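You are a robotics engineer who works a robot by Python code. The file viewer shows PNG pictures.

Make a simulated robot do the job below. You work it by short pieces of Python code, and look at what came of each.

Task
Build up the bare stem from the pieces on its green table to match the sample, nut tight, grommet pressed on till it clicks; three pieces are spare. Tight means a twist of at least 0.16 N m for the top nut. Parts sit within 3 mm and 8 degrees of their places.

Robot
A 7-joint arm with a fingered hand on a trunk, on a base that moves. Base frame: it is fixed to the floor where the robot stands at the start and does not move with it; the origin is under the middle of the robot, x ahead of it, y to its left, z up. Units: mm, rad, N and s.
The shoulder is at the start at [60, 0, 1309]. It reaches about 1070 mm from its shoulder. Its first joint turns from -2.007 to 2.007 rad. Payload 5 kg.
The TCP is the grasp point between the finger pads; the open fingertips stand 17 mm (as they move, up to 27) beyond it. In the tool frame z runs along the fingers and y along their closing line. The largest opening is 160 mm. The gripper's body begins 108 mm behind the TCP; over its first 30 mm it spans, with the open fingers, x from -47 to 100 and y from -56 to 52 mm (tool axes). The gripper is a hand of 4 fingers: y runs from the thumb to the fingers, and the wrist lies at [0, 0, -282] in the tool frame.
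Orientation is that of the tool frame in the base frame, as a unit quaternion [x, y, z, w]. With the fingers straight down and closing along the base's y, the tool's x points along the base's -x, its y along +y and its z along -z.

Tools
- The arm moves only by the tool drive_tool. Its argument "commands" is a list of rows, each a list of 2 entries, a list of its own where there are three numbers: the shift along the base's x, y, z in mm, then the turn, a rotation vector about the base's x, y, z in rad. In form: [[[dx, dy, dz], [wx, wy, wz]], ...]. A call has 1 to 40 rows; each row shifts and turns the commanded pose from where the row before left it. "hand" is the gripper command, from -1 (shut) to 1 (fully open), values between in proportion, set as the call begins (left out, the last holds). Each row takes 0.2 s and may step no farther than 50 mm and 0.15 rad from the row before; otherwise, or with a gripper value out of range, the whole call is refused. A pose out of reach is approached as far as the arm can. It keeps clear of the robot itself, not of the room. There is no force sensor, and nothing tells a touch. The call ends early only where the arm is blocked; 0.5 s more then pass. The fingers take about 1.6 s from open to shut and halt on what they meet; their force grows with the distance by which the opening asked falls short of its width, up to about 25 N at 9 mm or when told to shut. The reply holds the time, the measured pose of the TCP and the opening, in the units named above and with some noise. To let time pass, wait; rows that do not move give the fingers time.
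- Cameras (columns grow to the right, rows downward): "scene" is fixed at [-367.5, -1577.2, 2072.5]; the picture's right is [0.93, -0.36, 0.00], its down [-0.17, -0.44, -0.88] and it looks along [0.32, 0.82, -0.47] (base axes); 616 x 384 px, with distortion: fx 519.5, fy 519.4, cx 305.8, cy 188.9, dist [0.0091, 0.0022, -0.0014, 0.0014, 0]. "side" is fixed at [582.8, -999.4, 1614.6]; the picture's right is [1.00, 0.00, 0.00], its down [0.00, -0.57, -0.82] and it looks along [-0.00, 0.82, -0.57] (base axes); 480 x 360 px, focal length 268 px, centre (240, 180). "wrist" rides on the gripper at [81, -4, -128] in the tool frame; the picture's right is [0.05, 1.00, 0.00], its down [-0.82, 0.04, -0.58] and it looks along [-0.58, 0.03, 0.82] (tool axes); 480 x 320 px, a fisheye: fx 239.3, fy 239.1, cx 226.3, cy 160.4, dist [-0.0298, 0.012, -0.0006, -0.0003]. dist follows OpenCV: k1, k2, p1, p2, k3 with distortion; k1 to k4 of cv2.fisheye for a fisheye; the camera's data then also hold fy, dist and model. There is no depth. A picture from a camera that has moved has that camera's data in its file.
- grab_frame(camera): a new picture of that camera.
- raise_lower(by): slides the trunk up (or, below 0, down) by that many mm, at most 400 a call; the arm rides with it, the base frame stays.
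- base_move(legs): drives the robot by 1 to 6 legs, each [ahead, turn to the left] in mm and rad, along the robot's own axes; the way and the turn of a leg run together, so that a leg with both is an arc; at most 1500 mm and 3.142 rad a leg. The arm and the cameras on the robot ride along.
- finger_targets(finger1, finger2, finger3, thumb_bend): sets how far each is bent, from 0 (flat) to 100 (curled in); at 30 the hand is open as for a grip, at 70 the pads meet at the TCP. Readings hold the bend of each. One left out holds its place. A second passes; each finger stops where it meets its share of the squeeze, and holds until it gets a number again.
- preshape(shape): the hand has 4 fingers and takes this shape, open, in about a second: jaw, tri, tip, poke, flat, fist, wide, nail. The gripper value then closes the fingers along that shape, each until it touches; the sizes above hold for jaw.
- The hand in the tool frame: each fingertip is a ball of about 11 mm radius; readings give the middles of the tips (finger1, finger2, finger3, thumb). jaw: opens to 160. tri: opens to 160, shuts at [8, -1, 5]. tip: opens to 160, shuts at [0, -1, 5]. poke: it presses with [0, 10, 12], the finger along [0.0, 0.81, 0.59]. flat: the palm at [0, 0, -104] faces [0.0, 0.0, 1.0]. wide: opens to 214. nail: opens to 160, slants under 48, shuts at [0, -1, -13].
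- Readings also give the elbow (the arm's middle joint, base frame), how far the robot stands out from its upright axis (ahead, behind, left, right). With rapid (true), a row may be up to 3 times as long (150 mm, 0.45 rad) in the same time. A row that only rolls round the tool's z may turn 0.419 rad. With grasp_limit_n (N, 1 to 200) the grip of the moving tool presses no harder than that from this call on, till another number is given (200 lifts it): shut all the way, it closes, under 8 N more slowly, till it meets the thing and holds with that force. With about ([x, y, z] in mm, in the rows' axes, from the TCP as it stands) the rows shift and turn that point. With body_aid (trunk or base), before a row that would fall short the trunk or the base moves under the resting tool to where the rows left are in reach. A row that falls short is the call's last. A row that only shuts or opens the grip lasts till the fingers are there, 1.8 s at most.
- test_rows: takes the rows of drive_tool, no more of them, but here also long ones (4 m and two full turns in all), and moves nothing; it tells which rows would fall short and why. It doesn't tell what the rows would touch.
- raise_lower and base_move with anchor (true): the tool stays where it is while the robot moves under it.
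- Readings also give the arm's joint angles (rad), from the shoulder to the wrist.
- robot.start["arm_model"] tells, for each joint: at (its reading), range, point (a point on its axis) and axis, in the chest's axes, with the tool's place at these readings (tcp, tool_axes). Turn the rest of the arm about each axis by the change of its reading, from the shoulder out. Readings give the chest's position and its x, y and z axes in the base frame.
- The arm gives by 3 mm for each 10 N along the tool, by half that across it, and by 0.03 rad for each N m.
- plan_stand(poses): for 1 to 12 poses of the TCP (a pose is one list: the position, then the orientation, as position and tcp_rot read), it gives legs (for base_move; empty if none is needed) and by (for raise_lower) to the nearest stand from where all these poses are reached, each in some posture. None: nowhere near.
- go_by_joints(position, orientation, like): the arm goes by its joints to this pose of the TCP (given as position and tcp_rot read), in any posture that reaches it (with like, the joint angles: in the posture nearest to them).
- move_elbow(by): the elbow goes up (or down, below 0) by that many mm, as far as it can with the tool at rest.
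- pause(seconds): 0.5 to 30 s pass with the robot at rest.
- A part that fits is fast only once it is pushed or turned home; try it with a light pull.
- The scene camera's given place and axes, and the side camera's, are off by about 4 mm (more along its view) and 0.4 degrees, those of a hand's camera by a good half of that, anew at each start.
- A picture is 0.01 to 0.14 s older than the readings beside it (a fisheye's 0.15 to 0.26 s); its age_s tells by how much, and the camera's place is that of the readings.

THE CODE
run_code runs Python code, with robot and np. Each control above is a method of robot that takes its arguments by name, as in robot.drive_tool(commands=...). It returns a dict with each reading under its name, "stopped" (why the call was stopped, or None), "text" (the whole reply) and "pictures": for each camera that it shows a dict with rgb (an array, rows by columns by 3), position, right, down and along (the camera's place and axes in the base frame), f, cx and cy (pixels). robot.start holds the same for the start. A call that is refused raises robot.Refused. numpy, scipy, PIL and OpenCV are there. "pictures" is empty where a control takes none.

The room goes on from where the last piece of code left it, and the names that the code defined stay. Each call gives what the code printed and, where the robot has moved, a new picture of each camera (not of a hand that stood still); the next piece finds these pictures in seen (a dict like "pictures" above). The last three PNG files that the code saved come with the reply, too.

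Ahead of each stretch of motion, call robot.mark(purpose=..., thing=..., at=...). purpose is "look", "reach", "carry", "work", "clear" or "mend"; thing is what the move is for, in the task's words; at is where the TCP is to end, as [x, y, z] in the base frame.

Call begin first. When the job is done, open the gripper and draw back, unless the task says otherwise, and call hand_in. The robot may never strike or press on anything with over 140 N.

Request:
begin()

```text
The code runs in /workdir/runs/start0.
t: 0.0
position: [271.0, -422.8, 1135.7]
tcp_rot: [-0.001, 1.0, 0.001, -0.001]
grip_width: 159.9
shape: jaw
bend: [30.0, 30.0, 30.0, 30.0]
fingertips: [[29.8, 90.4, 6.9], [-0.8, 89.8, 6.2], [-29.8, 90.0, 7.7], [-0.2, -91.5, 3.9]]
joint angles: [0.276, 0.532, -1.012, 2.014, 0.288, 1.066, 2.829]
elbow: [256.5, -90.3, 1632.2]
trunk travel left (down, up): [-918.0, 72.0]
robot x, y, heading: [3.1, 3.6, -0.002]
stands out: [342.0, 302.0, 345.0, 530.0]
chest position: [-0.3, -0.1, 1309.0]
chest axes: [[1.0, 0.0, 0.0], [0.0, 1.0, 0.0001], [0.0, -0.0001, 1.0]]
at 0 s; pictures: scene, wrist, side
```

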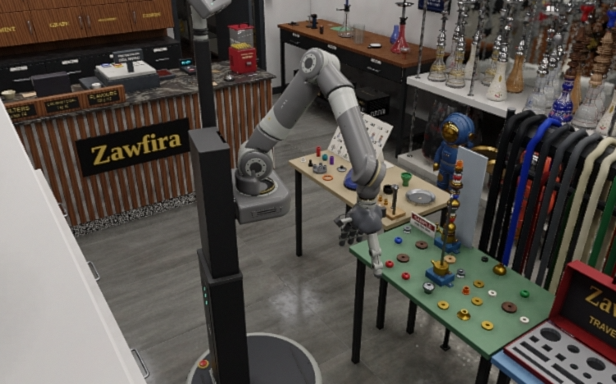

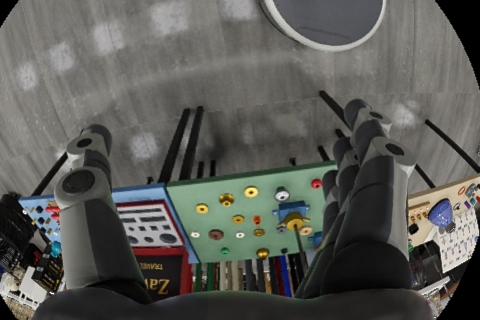

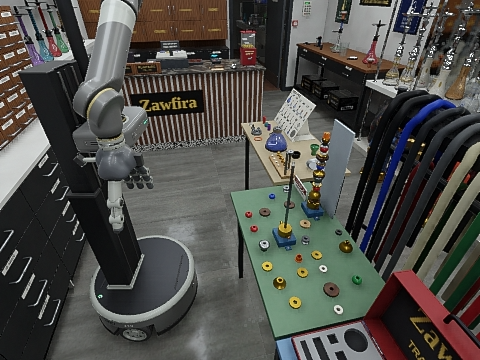

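```python
from PIL import Image
import cv2, json
print(robot.start.keys())
print(robot.start['arm_model'])
for k,p in robot.start['pictures'].items():
    print(k,{a:b for a,b in p.items() if a!='rgb'}, p['rgb'].shape)
def crop(p,box,s,name):
    im=Image.fromarray(p['rgb'] if isinstance(p,dict) else p).crop(box)
    im=im.resize((int(im.width*s),int(im.height*s)),Image.BICUBIC); im.save(name)
P=robot.start['pictures']
crop(P['scene'],(340,140,560,370),5,'a.png')
crop(P['side'],(220,110,400,340),5,'b.png')
crop(P['wrist'],(150,150,350,290),6,'c.png')
```

```text
dict_keys(['stopped', 'text', 't', 'position', 'tcp_rot', 'grip_width', 'shape', 'bend', 'fingertips', 'joint angles', 'elbow', 'trunk travel left (down, up)', 'robot x, y, heading', 'stands out', 'chest position', 'chest axes', 'pictures', 'arm_model'])
{'at': [0.27524, 0.53145, -1.01159, 2.01341, 0.28711, 1.06692, 2.82988], 'range': [[-1.95477, 1.95477], [-0.31416, 2.70526], [-2.56563, 2.56563], [0.03491, 2.56563], [-2.86234, 2.86234], [-2.86234, 2.86234], [-3.00197, 3.00197]], 'point': [[60.0, 0.1, -99.9], [60.0, 0.1, 0.1], [116.6, -15.9, 100.1], [256.9, -90.4, 323.0], [275.5, -210.6, 272.2], [270.4, -422.0, 108.6], [270.4, -422.0, 38.6]], 'axis': [[0.0, -0.0001, -1.0], [0.2717, 0.9624, 0.0], [0.4877, -0.1377, 0.8621], [0.8474, 0.312, -0.4296], [-0.0193, -0.7905, -0.6121], [0.8242, -0.2655, -0.5001], [0.0, -0.0001, -1.0]], 'slides': [False, False, False, False, False, False, False], 'tcp': [270.4, -422.0, -173.2], 'tool_axes': [[-1.0, 0.0, 0.0], [0.0, 1.0, -0.0001], [0.0, -0.0001, -1.0]]}
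scene {'position': array([ -367.5, -1577.2,  2072.5]), 'right': array([ 0.933 , -0.3598,  0.    ]), 'down': array([-0.1687, -0.4375, -0.8832]), 'along': array([ 0.3178,  0.8241, -0.4689]), 'f': 519.5, 'cx': 305.8, 'cy': 188.9, 'fy': 519.4, 'dist': array([ 0.0091,  0.0022, -0.0014,  0.0014,  0.    ]), 'model': 'radial', 'age_s': 0.084} (384, 616, 3)
wrist {'position': array([ 190.8, -426.4, 1263.8]), 'right': array([-5.260e-02,  9.987e-01,  4.000e-04]), 'down': array([0.8149, 0.0426, 0.578 ]), 'along': array([ 0.5772,  0.0308, -0.816 ]), 'f': 239.3, 'cx': 226.3, 'cy': 160.4, 'fy': 239.1, 'dist': array([-0.0298,  0.012 , -0.0006, -0.0003]), 'model': 'fisheye', 'age_s': 0.233} (320, 480, 3)
side {'position': array([ 582.8, -999.4, 1614.6]), 'right': array([1.    , 0.0048, 0.    ]), 'down': array([ 0.0027, -0.5694, -0.8221]), 'along': array([-0.004 ,  0.8221, -0.5694]), 'f': 268.0, 'cx': 240.0, 'cy': 180.0, 'age_s': 0.09} (360, 480, 3)
at 0 s; pictures: a.png, b.png, c.png
```

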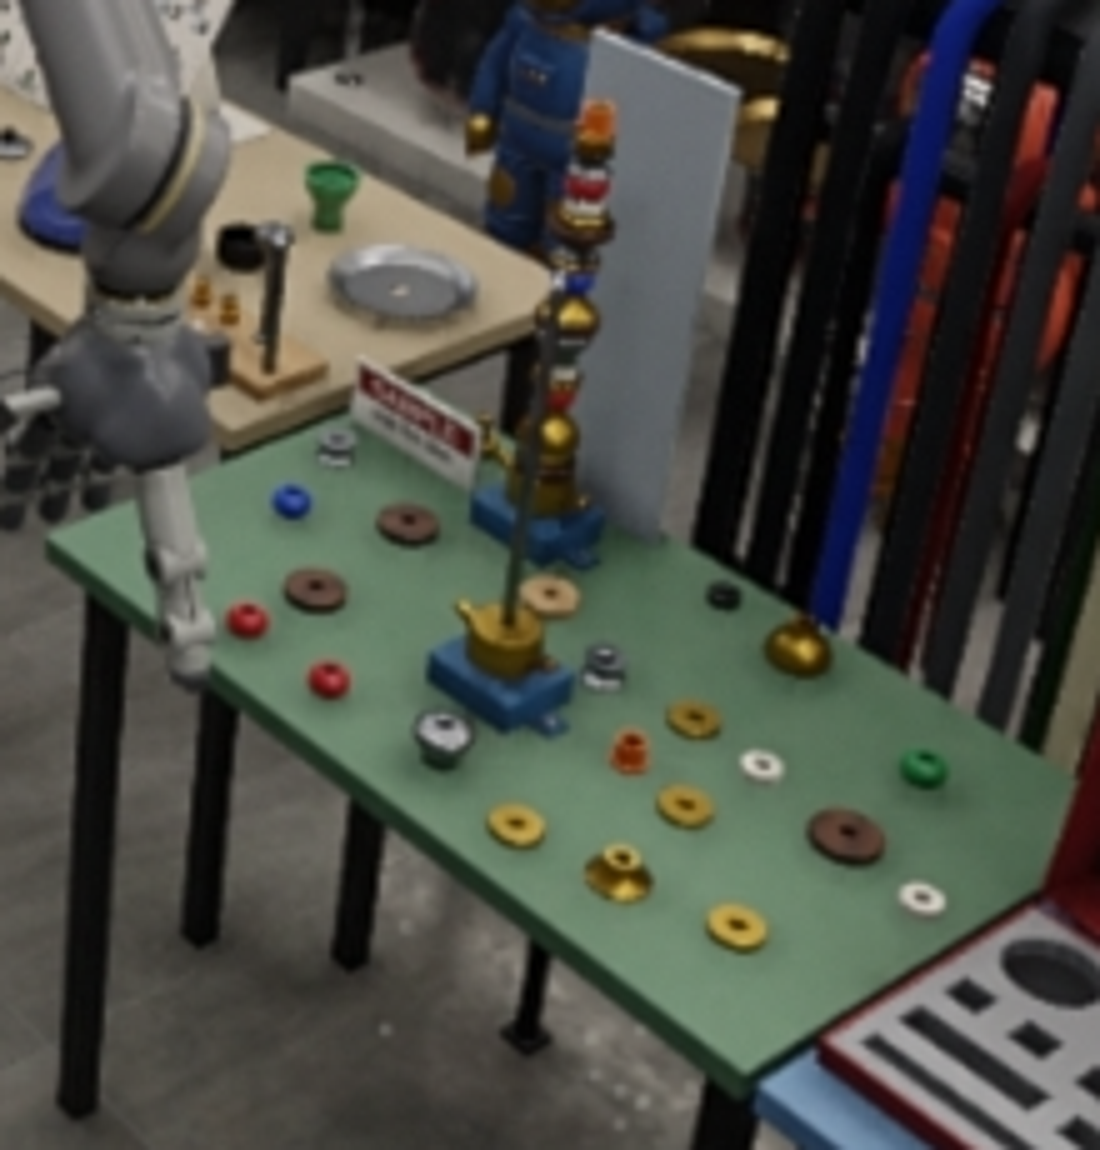

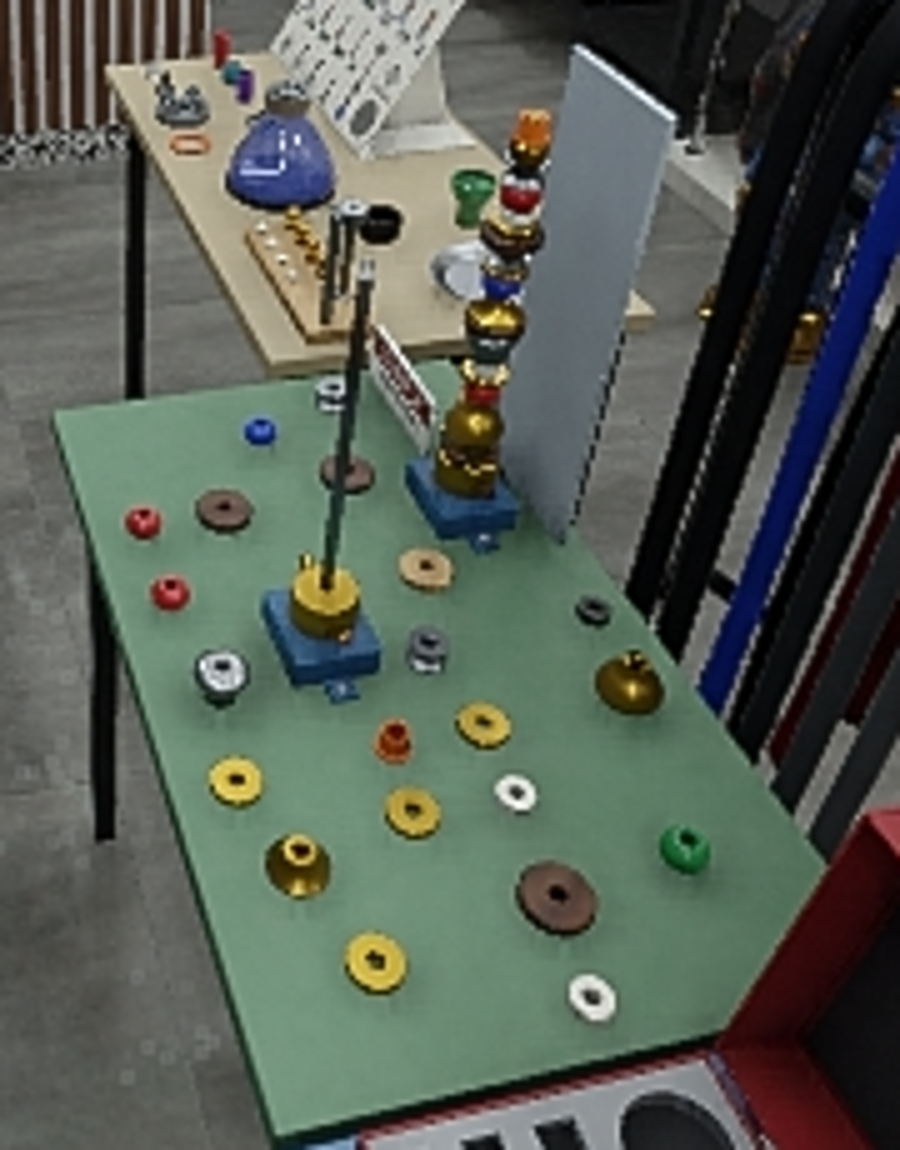

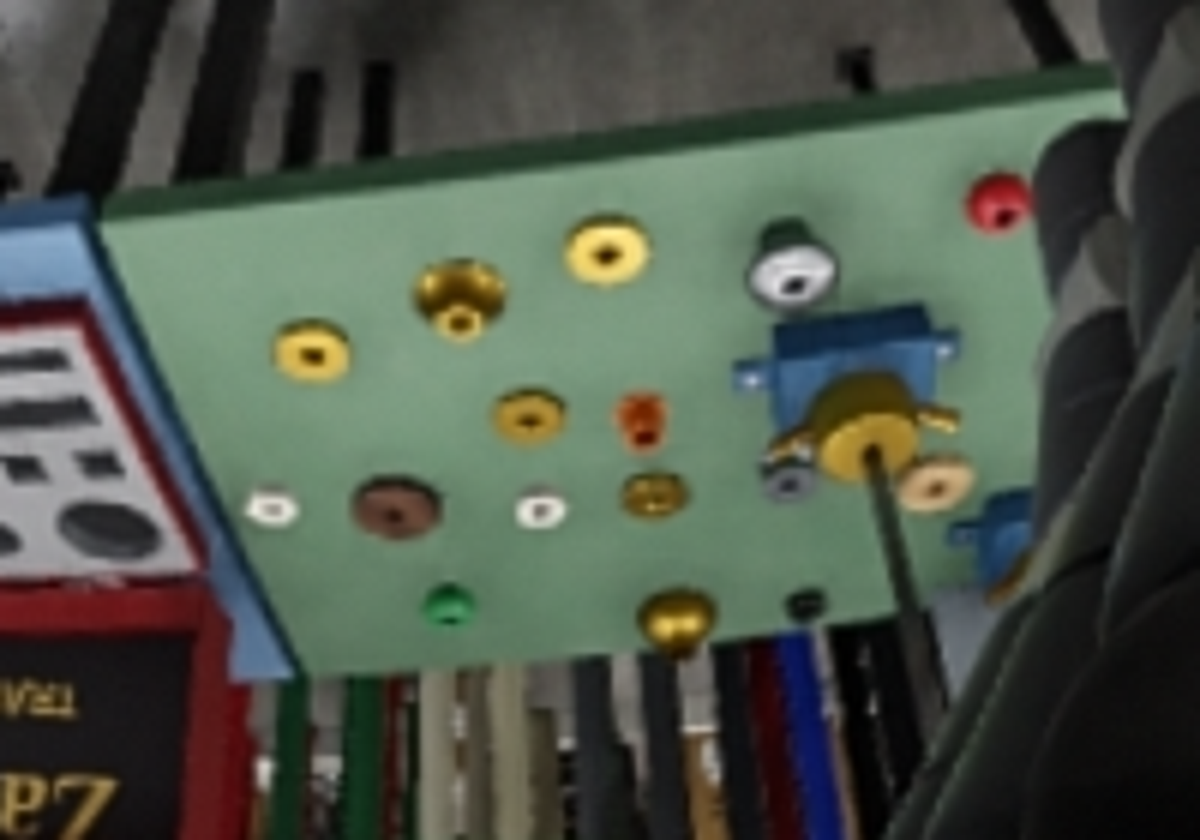

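```python
from scipy.spatial.transform import Rotation as Rot
from scipy.optimize import least_squares
def grab(cam,n=1):
    ims=[];p=None
    for i in range(n):
        r=robot.grab_frame(camera=cam); p=r['pictures'][cam]; ims.append(p['rgb'].astype(np.float32))
    p=dict(p); p['rgbf']=np.mean(ims,0); p['rgb']=np.clip(p['rgbf']+.5,0,255).astype(np.uint8); p['r']={k:v for k,v in r.items() if k not in('pictures','text')}
    return p
def camR(p):
    R=np.array([p['right'],p['down'],p['along']],float)
    u,s,vt=np.linalg.svd(R); return u@vt
def proj(p,X):
    X=np.atleast_2d(np.array(X,float)); c=(X-np.array(p['position']))@camR(p).T
    f=p['f'];fy=p.get('fy',f); m=p.get('model')
    if m=='fisheye':
        r=np.hypot(c[:,0],c[:,1]); th=np.arctan2(r,c[:,2]); k=p['dist']
        td=th*(1+k[0]*th**2+k[1]*th**4+k[2]*th**6+k[3]*th**8); s=td/np.maximum(r,1e-9)
        x=c[:,0]*s;y=c[:,1]*s
    else:
        x=c[:,0]/c[:,2];y=c[:,1]/c[:,2]
        if m=='radial':
            k1,k2,p1,p2,k3=p['dist']; r2=x*x+y*y; d=1+k1*r2+k2*r2**2+k3*r2**3
            x,y=x*d+2*p1*x*y+p2*(r2+2*x*x), y*d+p1*(r2+2*y*y)+2*p2*x*y
    return np.stack([f*x+p['cx'],fy*y+p['cy']],1)
def ray(p,uv):
    uv=np.atleast_2d(np.array(uv,float)); f=p['f'];fy=p.get('fy',f); m=p.get('model')
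    x=(uv[:,0]-p['cx'])/f;y=(uv[:,1]-p['cy'])/fy
    if m=='fisheye':
        td=np.hypot(x,y); th=td.copy();k=p['dist']
        for i in range(20): th=td/(1+k[0]*th**2+k[1]*th**4+k[2]*th**6+k[3]*th**8)
        s=np.sin(th)/np.maximum(td,1e-9); c=np.stack([x*s,y*s,np.cos(th)],1)
    else:
        if m=='radial':
            K=np.eye(3); q=cv2.undistortPoints(np.stack([x,y],1)[:,None,:],K,np.array(p['dist'],float))[:,0,:]; x,y=q[:,0],q[:,1]
        c=np.stack([x,y,np.ones_like(x)],1); c/=np.linalg.norm(c,axis=1)[:,None]
    return c@camR(p)
def onz(p,uv,z):
    d=ray(p,uv); o=np.array(p['position'],float); return o+d*((z-o[2])/d[:,2])[:,None]
def tri(obs):
    A=np.zeros((3,3));b=np.zeros(3)
    for p,uv in obs:
        d=ray(p,uv)[0]; M=np.eye(3)-np.outer(d,d); A+=M;b+=M@np.array(p['position'],float)
    X=np.linalg.solve(A,b); return X,[np.round(proj(p,X)[0]-uv,2) for p,uv in obs]
np.set_printoptions(precision=2,suppress=True,linewidth=160)
S0=grab('scene',16); D0=grab('side',16); W0=grab('wrist',16)
print(S0['r']['t'] if 't' in S0['r'] else S0['r'])
def crop(p,box,s,name=None,interp=Image.LANCZOS):
    im=Image.fromarray(p['rgb'] if isinstance(p,dict) else p).crop(box)
    im=im.resize((int(im.width*s),int(im.height*s)),interp)
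    if name: im.save(name)
    return im
a=crop(S0,(430,150,480,260),10); b=crop(D0,(295,120,345,230),10)
im=Image.new('RGB',(1000,1100)); im.paste(a,(0,0)); im.paste(b,(500,0)); im.save('a.png')
crop(D0,(220,170,400,340),6,'b.png')
crop(S0,(340,200,560,370),6,'c.png')
```

```text
{'stopped': None, 'taken': ''}
at 0 s; pictures: a.png, b.png, c.png
```

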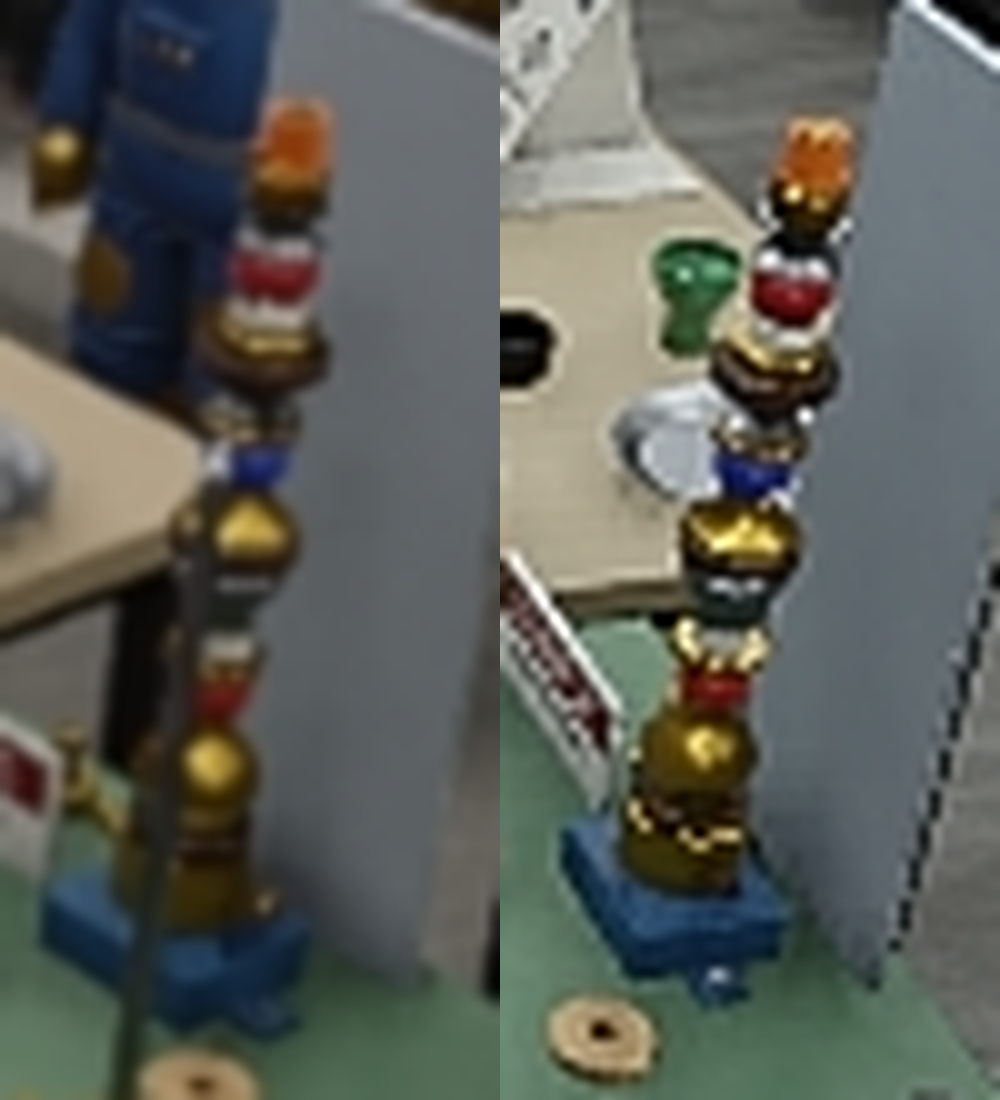

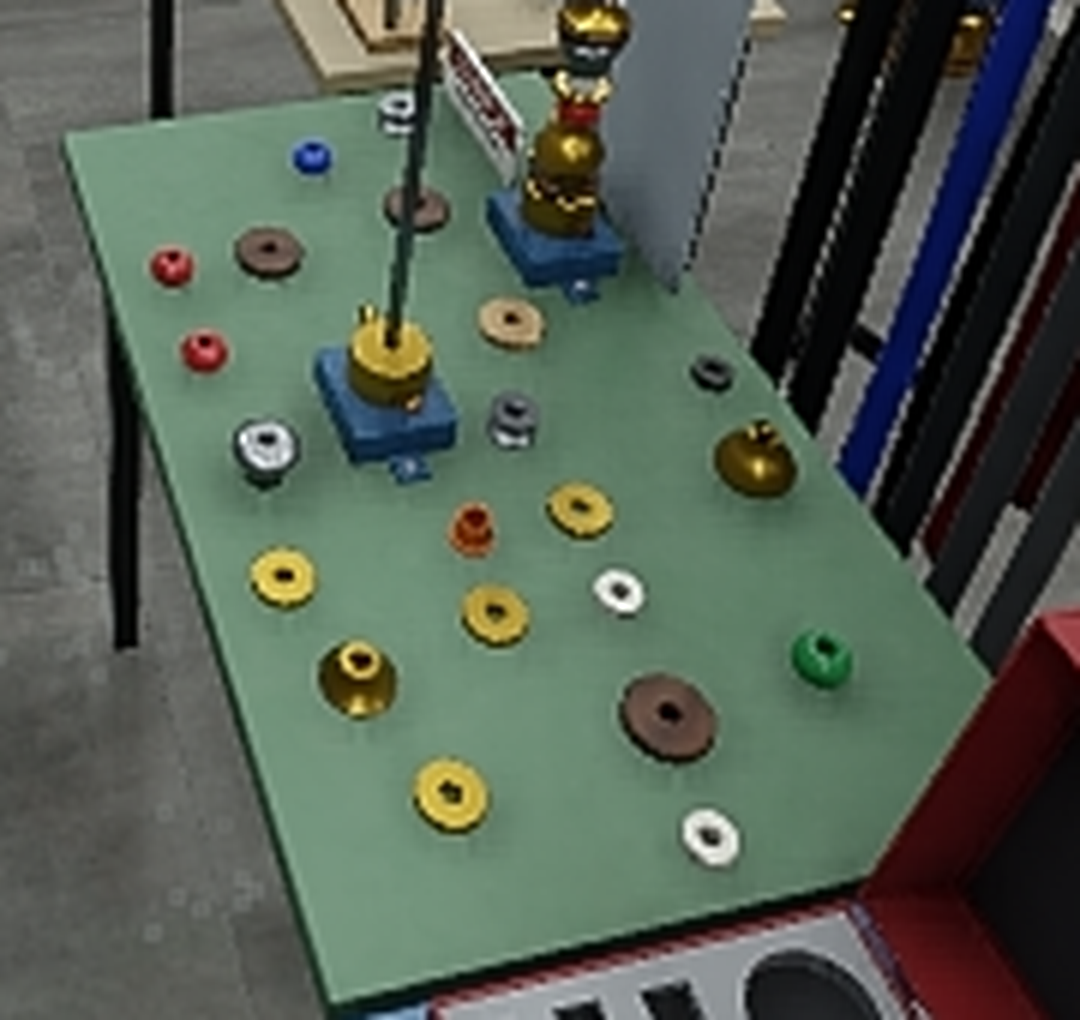

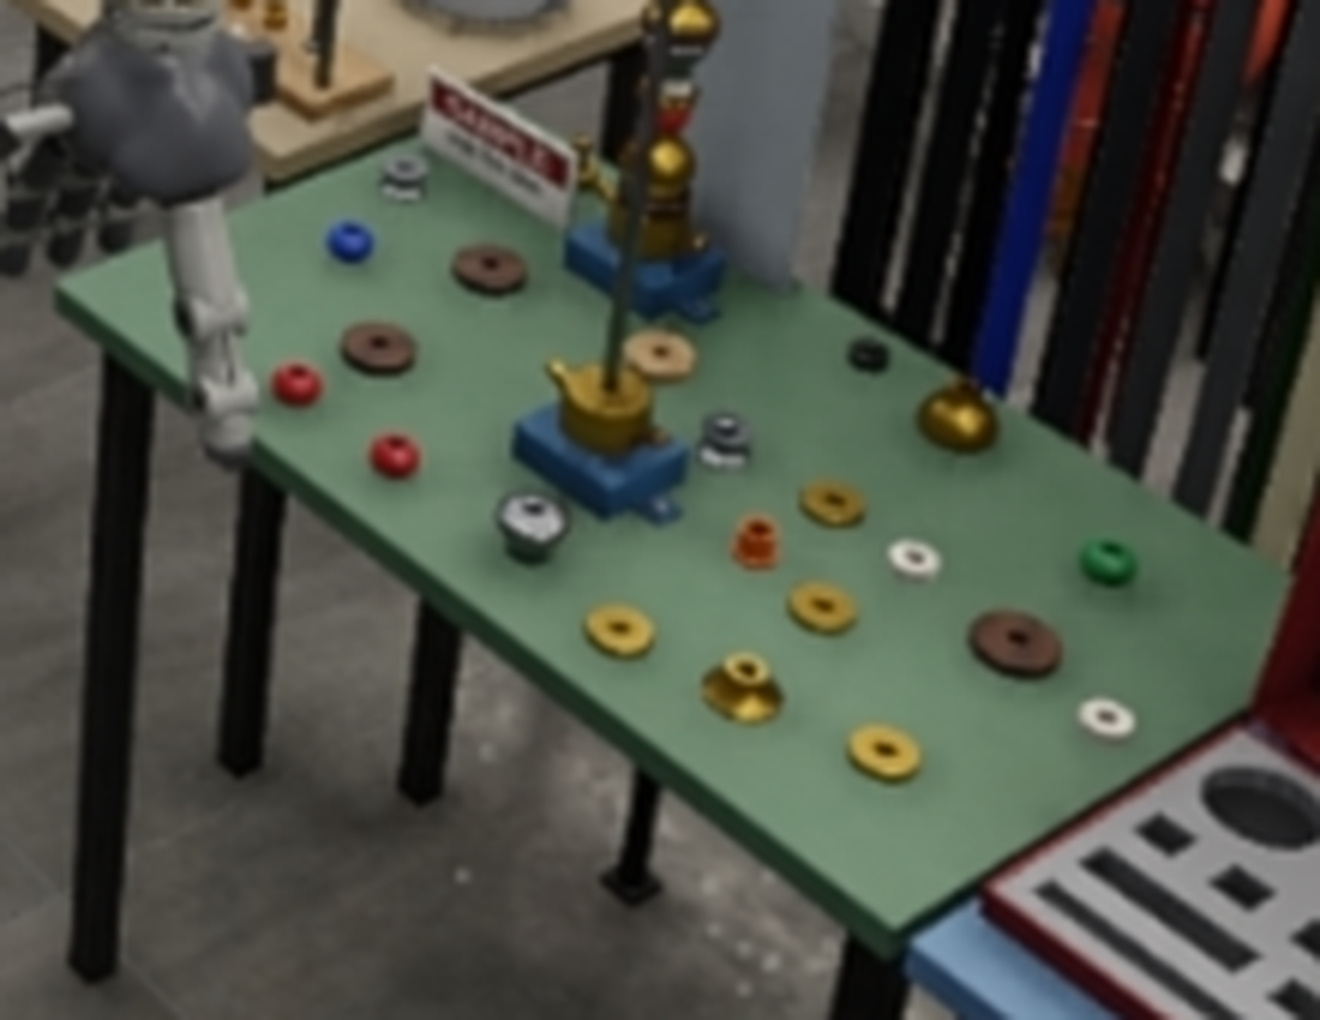

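```python
def sd(x,y): return np.array([220+x/6-.5,170+y/6-.5])
def sc(x,y): return np.array([340+x/6-.5,200+y/6-.5])
def wr(x,y): return np.array([150+x/6-.5,150+y/6-.5])
obs={
'spoolA':((398,106),(404,168),None),
'blue':((312,156),(350,241),None),
'brownA':((417,206),(490,265),None),
'brownB':((268,248),(379,344),None),
'redA':((172,266),(297,384),None),
'redB':((205,351),(395,456),(1000,203)),
'tan':((511,320),(660,352),(936,486)),
'spoolB':((514,410),(727,426),(788,485)),
'cbell':((266,440),(534,510),(793,284)),
'black':((712,371),(869,352),(805,605)),
'onion':((755,463),(958,420),(677,617)),
'goldA':((580,507),(832,500),(655,495)),
'grommet':((474,516),(758,528),(645,435)),
'whiteA':((619,591),(915,557),(541,510)),
'goldB':((495,612),(822,605),(530,419)),
'goldC':((284,575),(620,628),(607,255)),
'gbell':((360,659),(747,668),(460,323)),
'green':((822,659),(1108,562),(449,604)),
'brownC':((669,712),(1017,638),(396,514)),
'goldD':((451,792),(885,749),(313,356)),
'whiteB':((710,836),(1107,716),(272,509)),
'stembase':((392,342),(611,388),(873,455)),
'tc_NL':((63,136),(57,287),None),
'tc_NR':((333,1003),(893,930),(104,220)),
}
pos={}
for k,(a,b,c) in obs.items():
    o=[(D0,sd(*a)),(S0,sc(*b))]
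    X2,_=tri(o)
    if c: o.append((W0,wr(*c)))
    X,e=tri(o); pos[k]=X; print(k,X,X2,e)
# stem top, sample top
print('stemtop',tri([(D0,(220+367/5-.5,110+262/5-.5)),(S0,(340+560/5-.5,140+275/5-.5))]))
print('sampletop',tri([(D0,(295+320/10-.5,120+125/10-.5)),(S0,(430+298/10-.5,150+108/10-.5))]))
print('sample onion',tri([(D0,(295+200/10-.5,120+755/10-.5)),(S0,(430+203/10-.5,150+780/10-.5))]))
print('board tl',tri([(D0,(220+578/5-.5,110+45/5-.5)),(S0,(340+597/5-.5,140+32/5-.5))]))
print('board tr',tri([(D0,(220+675/5-.5,110+118/5-.5)),(S0,(340+740/5-.5,140+92/5-.5))]))
print('sign tl',tri([(D0,sd(452,30)),(S0,sc(432,68))]))
print('sign tr',tri([(D0,sd(527,128)),(S0,sc(578,148))]))
```

```text
spoolA [828.55 192.41 751.82] [828.55 192.41 751.82] [array([ 0.02, -1.45]), array([0.37, 1.65])]
blue [744.5  128.79 742.93] [744.5  128.79 742.93] [array([-0.02, -1.44]), array([0.43, 1.63])]
brownA [827.55  62.81 741.67] [827.55  62.81 741.67] [array([-0.09, -1.62]), array([0.56, 1.76])]
brownB [696.57   3.85 743.53] [696.57   3.85 743.53] [array([-0.09, -1.37]), array([0.5 , 1.48])]
redA [617.32 -17.7  743.13] [617.32 -17.7  743.13] [array([-0.09, -1.43]), array([0.53, 1.56])]
redB [ 636.66 -121.96  744.92] [ 640.23 -114.19  742.83] [array([-0.86, -0.52]), array([0.87, 2.33]), array([1.73, 2.01])]
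tan [875.51 -86.33 743.64] [878.29 -81.83 746.45] [array([-0.73, -0.46]), array([0.68, 2.82]), array([1.63, 2.27])]
spoolB [ 854.83 -191.37  756.56] [ 857.37 -188.27  760.63] [array([-0.96, -0.58]), array([0.71, 3.03]), array([1.63, 2.61])]
cbell [ 673.66 -231.14  768.29] [ 677.44 -225.03  767.56] [array([-1.06, -0.58]), array([0.82, 2.49]), array([1.67, 2.39])]
black [1015.97 -138.78  740.99] [1015.75 -139.12  749.79] [array([-0.75, -0.25]), array([0.48, 3.12]), array([1.62, 2.61])]
onion [1017.66 -231.    745.83] [1015.6  -233.92  756.36] [array([-0.82, -0.45]), array([0.46, 2.96]), array([1.32, 2.41])]
goldA [ 887.45 -265.63  739.26] [ 889.68 -263.62  744.73] [array([-1.11, -0.3 ]), array([0.56, 2.87]), array([1.56, 2.78])]
grommet [ 810.21 -285.46  754.06] [ 812.31 -283.98  758.91] [array([-1.  , -0.39]), array([0.44, 2.63]), array([1.42, 2.65])]
whiteA [ 896.85 -336.26  743.15] [ 896.16 -338.61  752.36] [array([-0.92, -0.48]), array([0.3 , 2.66]), array([1.14, 2.47])]
goldB [ 814.08 -350.16  739.73] [ 815.67 -349.79  745.35] [array([-1.06, -0.47]), array([0.4 , 2.52]), array([1.21, 2.53])]
goldC [ 680.59 -323.13  741.74] [ 683.87 -319.21  741.95] [array([-1.1, -0.6]), array([0.68, 2.18]), array([1.26, 2.19])]
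gbell [ 721.08 -395.16  754.54] [ 723.45 -393.92  758.19] [array([-1.11, -0.56]), array([0.41, 2.31]), array([1.14, 2.49])]
green [1010.23 -386.1   742.32] [1005.77 -391.6   757.14] [array([-1.05, -0.34]), array([0.25, 2.97]), array([1.19, 2.68])]
brownC [ 904.72 -424.01  743.74] [ 903.76 -426.47  753.56] [array([-1.06, -0.37]), array([0.25, 2.56]), array([1.07, 2.51])]
goldD [ 766.06 -472.7   740.41] [ 767.11 -473.61  746.78] [array([-1.12, -0.68]), array([0.3 , 2.32]), array([0.89, 2.37])]
whiteB [ 907.41 -500.38  742.73] [ 904.32 -505.13  756.11] [array([-1.03, -0.51]), array([0.04, 2.63]), array([0.87, 2.52])]
stembase [ 767.01 -171.79  802.61] [ 769.49 -167.81  804.25] [array([-0.66, -0.31]), array([0.54, 2.23]), array([1.49, 2.09])]
tc_NL [522.05 179.58 724.19] [522.05 179.58 724.19] [array([ 0.01, -1.18]), array([0.33, 1.4 ])]
tc_NR [ 687.65 -582.26  725.59] [ 689.34 -582.92  731.21] [array([-1.25, -0.79]), array([0.19, 2.15]), array([0.7 , 2.34])]
stemtop (array([ 770.43, -162.7 , 1122.95]), [array([ 0.22, -1.77]), array([0.15, 1.69])])
sampletop (array([ 937.81,   30.79, 1152.88]), [array([ 0.54, -1.82]), array([-0.19,  1.82])])
sample onion (array([933.05,  16.02, 833.46]), [array([-0.03, -1.38]), array([0.4 , 1.44])])
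board tl (array([ 993.92,  117.9 , 1175.64]), [array([ 0.57, -1.48]), array([-0.29,  1.5 ])])
board tr (array([1026.53,  -31.29, 1176.17]), [array([ 0.64, -1.78]), array([-0.25,  1.72])])
sign tl (array([881.74, 247.59, 800.21]), [array([ 0.11, -1.65]), array([0.3 , 1.89])])
sign tr (array([919.72,  97.04, 802.23]), [array([-0.02, -2.09]), array([0.58, 2.26])])
at 0 s; pictures: none, as the robot has not moved
```

```python
for uv in [(356,361),(380,327),(410,332),(445,348)]: print('scene floor',uv,onz(S0,uv,0))
print('side',onz(D0,(241,277),0))
print('NR leg (wrist)',onz(W0,(186,109),0),onz(W0,(200,108),0),onz(W0,(322,92),0))
Q0=[0,1,0,0]
poses=[list(map(float,[*pos[k][:2],750]))+Q0 for k in ['onion','black','whiteB','spoolA','redA','cbell','goldD']]+[[768,-170,1170]+Q0]
r=robot.plan_stand(poses=poses); print(r['text'])
```

```text
scene floor (356, 361) [[590.02 176.49   0.  ]]
scene floor (380, 327) [[828.22 356.02   0.  ]]
scene floor (410, 332) [[965.78 260.63   0.  ]]
scene floor (445, 348) [[1077.9   88.     0. ]]
side [[584.18 147.87   0.  ]]
NR leg (wrist) [[ 734.74 -629.31    0.  ]] [[ 726.1  -548.03    0.  ]] [[568.67 151.15   0.  ]]
legs: [[0.0, -0.541], [437.3, 0.0], [0.0, 0.541]]
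by: -100.0
at 0 s; pictures: scene, wrist, side
```

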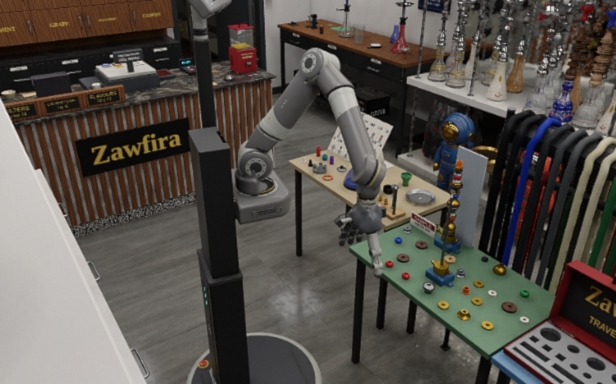

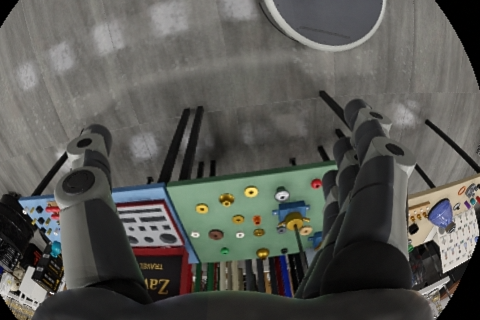

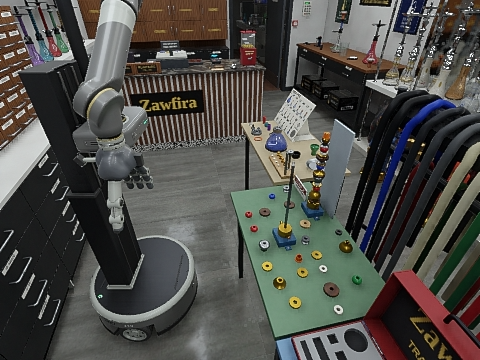

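```python
AM=robot.start['arm_model']
AX=np.array(AM['axis']);AX/=np.linalg.norm(AX,axis=1)[:,None];PT=np.array(AM['point']);Q_AT=np.array(AM['at']);RNG=np.array(AM['range'])
def fk(q,allp=False):
    R=np.eye(3);t=np.zeros(3);pts=[]
    for i in range(7):
        pts.append(R@PT[i]+t)
        Ri=Rot.from_rotvec(AX[i]*(q[i]-Q_AT[i])).as_matrix()
        t=R@(PT[i]-Ri@PT[i])+t; R=R@Ri
    p=R@np.array(AM['tcp'])+t; Rt=R@np.array(AM['tool_axes']).T
    return (p,Rt,np.array(pts)) if allp else (p,Rt)
for q4 in [0.035,0.3,0.6,0.8,1.0,1.5,2.0,2.565]:
    q=Q_AT.copy();q[3]=q4;p,R,pts=fk(q,True);print(q4,np.linalg.norm(pts[5]-pts[1]))
print(fk(np.zeros(7),True))
for base,h,sz in [((375,-225),0,1209),((320,-200),0.1,1259),((320,-200),0.1,1309),((350,-210),0.1,1309)]:
    sh=np.array([base[0]+60*np.cos(h),base[1]+60*np.sin(h),sz])
    print(base,sz,{k:int(np.linalg.norm(np.array([*pos[k][:2],735+282])-sh)) for k in ['onion','black','whiteB','spoolA','redA','cbell','goldC']},'top',np.linalg.norm(np.array([768,-170,1160+282])-sh), 'leg',np.hypot(base[0]-580,base[1]-155),np.hypot(base[0]-726,base[1]+548))
```

```text
0.035 781.2381858330757
0.3 783.0466508409053
0.6 768.5368281353769
0.8 749.2393497008054
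1.0 722.4562879620042
1.5 624.6825601396548
2.0 488.07551846614786
2.565 297.732356397322
(array([  59.95,    0.11, 1061.87]), array([[-0., -1., -0.],
       [ 1., -0.,  0.],
       [-0., -0.,  1.]]), array([[ 60.  ,   0.1 , -99.9 ],
       [ 60.  ,   0.1 ,   0.1 ],
       [ 60.03,   0.08, 116.12],
       [ 99.58,  -0.02, 386.96],
       [ 60.08,   0.07, 512.71],
       [ 59.98,   0.1 , 780.07],
       [ 59.99,   0.1 , 850.07]]))
(375, -225) 1209 {'onion': 613, 'black': 617, 'whiteB': 579, 'spoolA': 604, 'redA': 336, 'cbell': 306, 'goldC': 326} top 410.12559052075744 leg 431.76961449365564 477.0010482168776
(320, -200) 1259 {'onion': 683, 'black': 682, 'whiteB': 656, 'spoolA': 639, 'redA': 382, 'cbell': 382, 'goldC': 407} top 429.9327572710932 leg 440.028408173836 534.7335785229875
(320, -200) 1309 {'onion': 702, 'black': 702, 'whiteB': 676, 'spoolA': 660, 'redA': 415, 'cbell': 415, 'goldC': 438} top 411.14738935657215 leg 440.028408173836 534.7335785229875
(350, -210) 1309 {'onion': 674, 'black': 676, 'whiteB': 648, 'spoolA': 646, 'redA': 403, 'cbell': 394, 'goldC': 415} top 383.69830683722 leg 431.4220671222092 505.58876569797314
at 0 s; pictures: none, as the robot has not moved
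```

```python
robot.mark(purpose="reach",thing="green table with the bare stem",at=[621,-629,1136])
r=robot.base_move(legs=[[60,-0.68],[285,0],[60,0.72]]); print(r['text'])
```

```text
t: 5.6
position: [623.0, -625.7, 1135.6]
tcp_rot: [-0.022, 1.0, -0.002, -0.002]
grip_width: 159.9
shape: jaw
bend: [30.0, 30.0, 30.0, 30.0]
fingertips: [[29.8, 90.4, 6.9], [-0.8, 89.8, 6.2], [-30.5, 89.4, 5.8], [-0.2, -91.5, 3.9]]
joint angles: [0.271, 0.532, -1.014, 2.014, 0.286, 1.066, 2.833]
elbow: [591.5, -294.3, 1633.5]
trunk travel left (down, up): [-918.0, 72.0]
robot x, y, heading: [332.6, -215.0, 0.044]
stands out: [343.0, 302.0, 345.0, 530.0]
chest position: [332.7, -216.5, 1308.8]
chest axes: [[0.999, 0.0439, -0.0006], [-0.0439, 0.999, -0.0001], [0.0006, 0.0001, 1.0]]
at 6 s; pictures: scene, wrist, side
```

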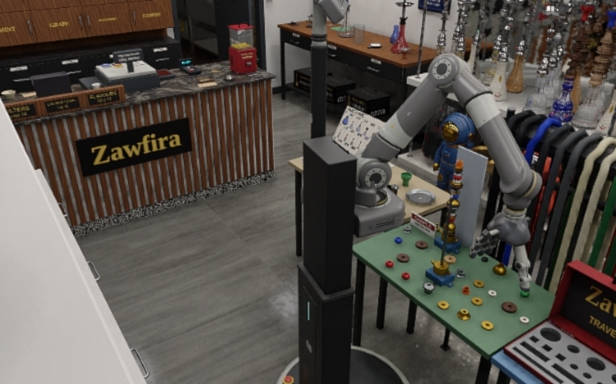

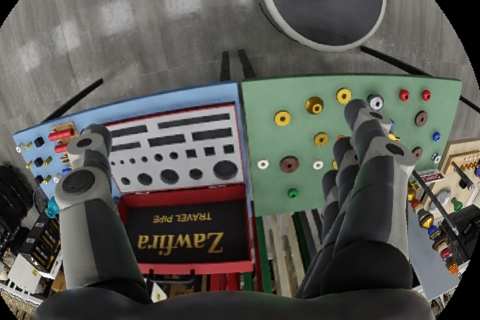

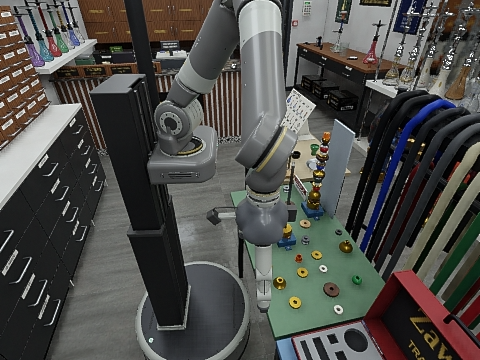

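```python
r=robot.grab_frame(camera='wrist'); print(r.keys()); print(r['text'])
for i in range(5):
    p=robot.grab_frame(camera='wrist')['pictures']['wrist']; print(p['position'],np.round(p['along'],4).tolist(),p['age_s'])
for i in range(3):
    r=robot.test_rows(commands=[[[0,0,1],[0,0,0]]]); print(r['text'], r.keys())
```

```text
dict_keys(['stopped', 'text', 'taken', 'pictures'])
taken
[ 541.9 -633.3 1263.5] [0.5733, 0.0558, -0.8175] 0.229
[ 541.9 -633.3 1263.5] [0.5733, 0.0558, -0.8175] 0.229
[ 541.9 -633.3 1263.5] [0.5733, 0.0558, -0.8175] 0.229
[ 541.9 -633.3 1263.5] [0.5733, 0.0558, -0.8175] 0.229
[ 541.9 -633.3 1263.5] [0.5733, 0.0558, -0.8175] 0.229
every row is in reach
fingertips at the last pose, as now bent (base frame): [[587.0, -538.0, 1130.0], [617.0, -536.0, 1130.0], [647.0, -535.0, 1131.0], [625.0, -718.0, 1133.0]] dict_keys(['stopped', 'text', 'every row is in reach', 'fingertips at the last pose, as now bent (base frame)', 'pictures'])
every row is in reach
fingertips at the last pose, as now bent (base frame): [[587.0, -538.0, 1130.0], [617.0, -536.0, 1130.0], [647.0, -535.0, 1131.0], [625.0, -718.0, 1133.0]] dict_keys(['stopped', 'text', 'every row is in reach', 'fingertips at the last pose, as now bent (base frame)', 'pictures'])
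every row is in reach
fingertips at the last pose, as now bent (base frame): [[587.0, -538.0, 1130.0], [617.0, -536.0, 1130.0], [647.0, -535.0, 1131.0], [625.0, -718.0, 1133.0]] dict_keys(['stopped', 'text', 'every row is in reach', 'fingertips at the last pose, as now bent (base frame)', 'pictures'])
at 6 s; pictures: scene, wrist, side
```

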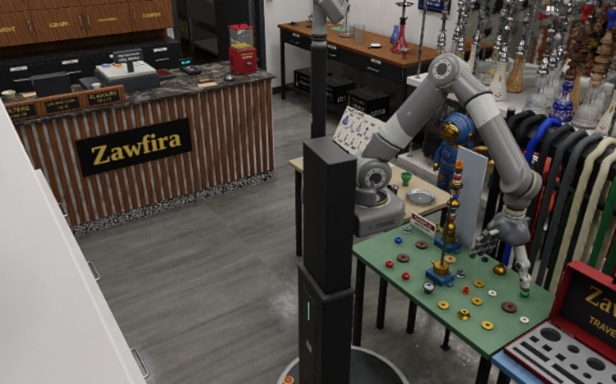

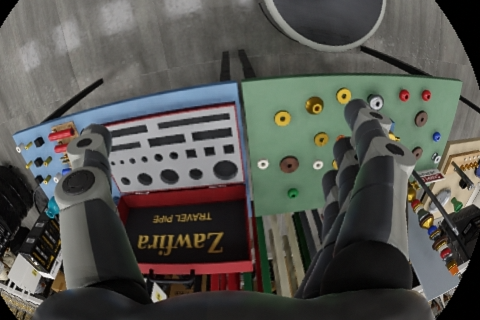

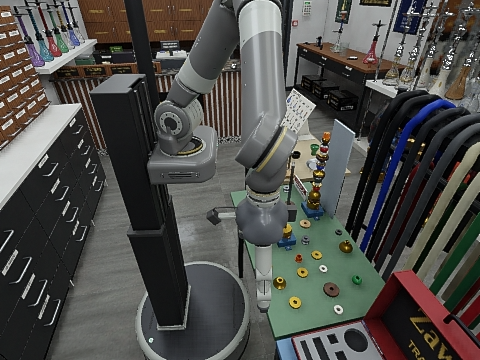

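```python
from scipy.interpolate import CubicSpline, PchipInterpolator
from scipy.spatial.transform import Slerp
RD=Rot.from_quat([0,1,0,0])
def ori(yaw=0,tilt=0):
    # tilt>0: fingers point forward (away from camera side); yaw about base z
    return Rot.from_rotvec([0,0,yaw])*Rot.from_rotvec([0,-tilt,0])*RD
class St: pass
st=St(); st.p=np.array([623.0,-625.8,1135.7]); st.R=ori(0.044); st.r=None; st.log=[]
VIEWS={'W0':W0}
def path(wps,vmax=42,wmax=0.13,acc=14,v_end=None):
    # wps: list of (pos,Rot); smooth curve from the commanded pose
    Ps=np.array([st.p]+[np.array(w[0],float) for w in wps]); Rs=[st.R]+[w[1] for w in wps]
    d=np.array([max(np.linalg.norm(Ps[i+1]-Ps[i]),(Rs[i+1]*Rs[i].inv()).magnitude()*vmax/wmax*0.5,1e-3) for i in range(len(wps))])
    s=np.r_[0,np.cumsum(d)]
    fP=PchipInterpolator(s,Ps); rv=np.array([(R*Rs[0].inv()).as_rotvec() for R in Rs]); fR=PchipInterpolator(s,rv)
    u=np.linspace(0,s[-1],600); PP=fP(u); RR=Rot.from_rotvec(fR(u))*Rs[0]
    dl=np.maximum(np.linalg.norm(np.diff(PP,axis=0),axis=1),(RR[1:]*RR[:-1].inv()).magnitude()*vmax/wmax)+1e-9
    L=np.r_[0,np.cumsum(dl)]
    a_end=acc if v_end is None else v_end
    v=np.minimum(vmax,np.minimum(np.sqrt(2*acc*(L[:-1]+dl/2)),np.sqrt(2*a_end*(L[-1]-L[:-1]-dl/2))))
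    T=np.r_[0,np.cumsum(dl/v)]; n=max(1,int(np.ceil(T[-1])))
    uu=np.interp(np.linspace(0,T[-1],n+1),T,u)
    return fP(uu),Rot.from_rotvec(fR(uu))*Rs[0]
def rows(PP,RR):
    return [[[float(x) for x in PP[i+1]-PP[i]],[float(x) for x in (RR[i+1]*RR[i].inv()).as_rotvec()]] for i in range(len(PP)-1)]
def boxpts(lo,hi,step=12):
    g=[np.linspace(a,b,max(2,int((b-a)/step)+1)) for a,b in zip(lo,hi)]
    return np.stack(np.meshgrid(*g),-1).reshape(-1,3)
HB=np.vstack([boxpts([-50,-57,-170],[50,57,-104]),boxpts([40,-30,-150],[102,22,-108]),boxpts([-65,-65,-340],[65,65,-170],16)])
HJ=np.vstack([boxpts([-45,78,-60],[45,103,17]),boxpts([-14,-106,-60],[14,-80,17]),boxpts([-45,30,-110],[45,100,-60]),boxpts([-14,-104,-110],[14,-30,-60])])
STEM=np.array([768.,-170.]); STOP=1123.; SAMP=np.array([935.,20.]); ZT=735.
def clear(PP,RR,pts):
    out={}
    for p,R in zip(PP,RR):
        X=R.apply(pts)+p
        def cyl(c,r,zt):
            return np.hypot(np.maximum(np.linalg.norm(X[:,:2]-c,axis=1)-r,0),np.maximum(X[:,2]-zt,0)).min()
        b=np.min([cyl(np.array([994+33*t,118-149*t]),4,1176) for t in np.linspace(0,1,8)])
        sg=np.min([cyl(np.array([882+38*t,248-151*t]),4,802) for t in np.linspace(0,1,8)])
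        for k,v in dict(stem=cyl(STEM,6,STOP),hub=cyl(STEM,55,802),samp=cyl(SAMP,30,1155),board=b,sign=sg,table=X[:,2].min()-ZT).items(): out[k]=min(out.get(k,1e9),round(float(v)))
    return out
def show(r):
    if 'position' not in r: print(r['text']);return
    R=Rot.from_quat(r['tcp_rot'])
    print('t',r['t'],'pos',r['position'],'err',np.round(np.array(r['position'])-st.p,1),'roterr',np.round((R*st.R.inv()).as_rotvec()*1000,0),'w',r['grip_width'],'stop',r['stopped'],'q',r['joint angles'],'trunk',r['trunk travel left (down, up)'])
def run(PP,RR,extra=0,**kw):
    c=rows(PP,RR)+[[[0,0,0],[0,0,0]]]*extra
    r=robot.drive_tool(commands=c,**kw); st.p=PP[-1].copy(); st.R=RR[-1]; st.r=r; st.log.append((st.p.copy(),st.R,{k:v for k,v in r.items() if k!='pictures'})); show(r)
    if r['stopped']: print(r['text'])
    return r
def test(PP,RR):
    t=robot.test_rows(commands=rows(PP,RR))['text']; print(len(PP)-1,'rows:',t.split('\nfingertips')[0]); return t.startswith('every row')
def view(name,n=6):
    p=grab('wrist',n); p['cmd']=(st.p.copy(),st.R); p['read']={k:v for k,v in st.r.items() if k not in('pictures','text')} if st.r else None; VIEWS[name]=p; return p
W1=grab('wrist',8); VIEWS['W1']=W1
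PP,RR=path([([690,-420,1190],ori(0.02)),([740,-215,1205],ori(0))])
print(clear(PP,RR,np.vstack([HB,HJ])))
if test(PP,RR):
    robot.mark(purpose="look",thing="sample",at=[740,-215,1205])
    run(PP,RR); p=view('W2'); crop(p,(90,0,390,300),4,'a.png')
```

```text
{'stem': 63, 'hub': 379, 'samp': 173, 'board': 251, 'sign': 457, 'table': 384}
14 rows: every row is in reach
t 8.8 pos [737.3, -214.8, 1205.0] err [-2.7  0.2  0. ] roterr [-2.  0.  6.] w 159.9 stop None q [-1.154, 1.415, -2.019, 2.306, 0.346, 2.238, 2.716] trunk [-918.0, 72.0]
at 9 s; pictures: scene, wrist, side, a.png
```

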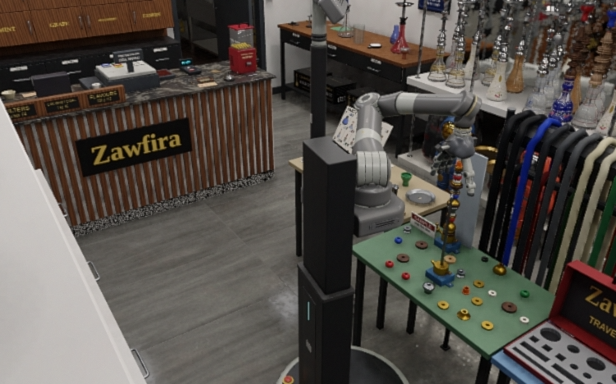

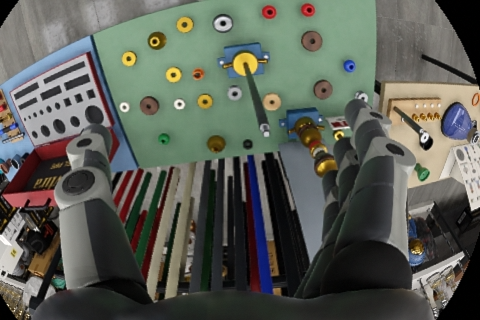

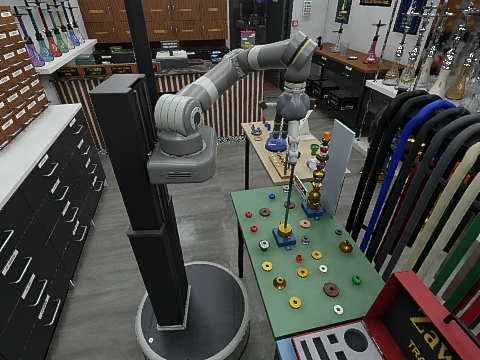

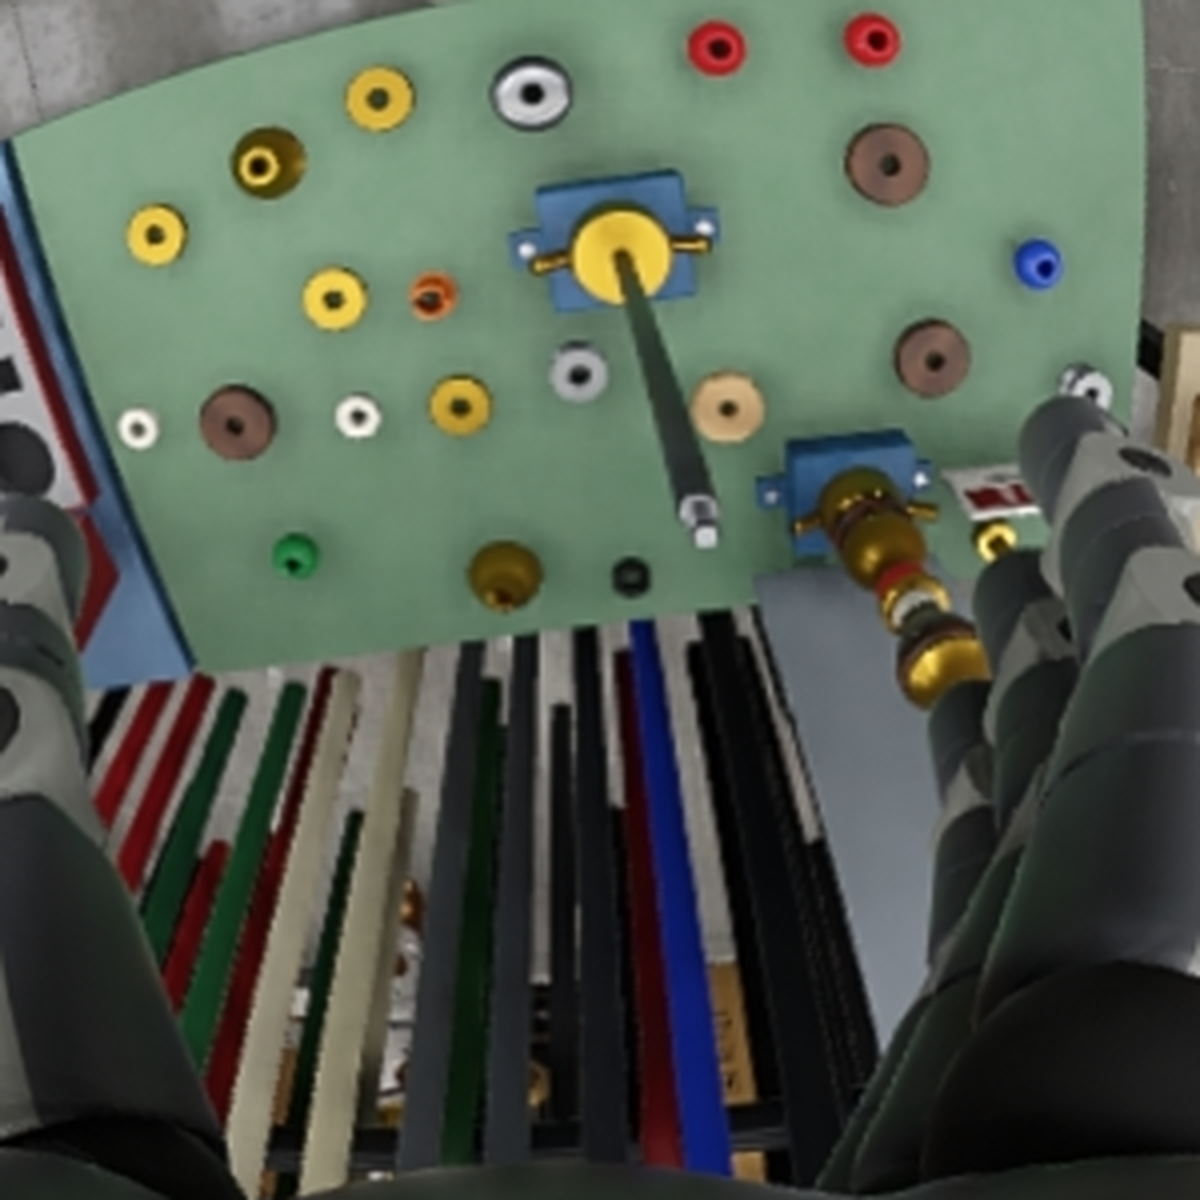

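```python
PP,RR=path([([810,-70,1190],ori(0,0.45)),([880,15,1075],ori(0,0.94))])
print(clear(PP,RR,np.vstack([HB,HJ])))
if test(PP,RR):
    robot.mark(purpose="look",thing="sample",at=[880,15,1075])
    run(PP,RR); p=view('W3',10); crop(p,(140,0,320,300),4,None).rotate(180).save('a.png')
```

```text
{'stem': 54, 'hub': 266, 'samp': 31, 'board': 70, 'sign': 231, 'table': 294}
11 rows: would fall short: row 6, 7, 8, 9, 10, 11 (row 6: the arm would meet the robot's body; short by 32.0 mm and 0.105 rad; another posture of the arm reaches the last pose; with body_aid the robot looks for a place from which the rows are in reach)
at 9 s; pictures: scene, wrist, side
```

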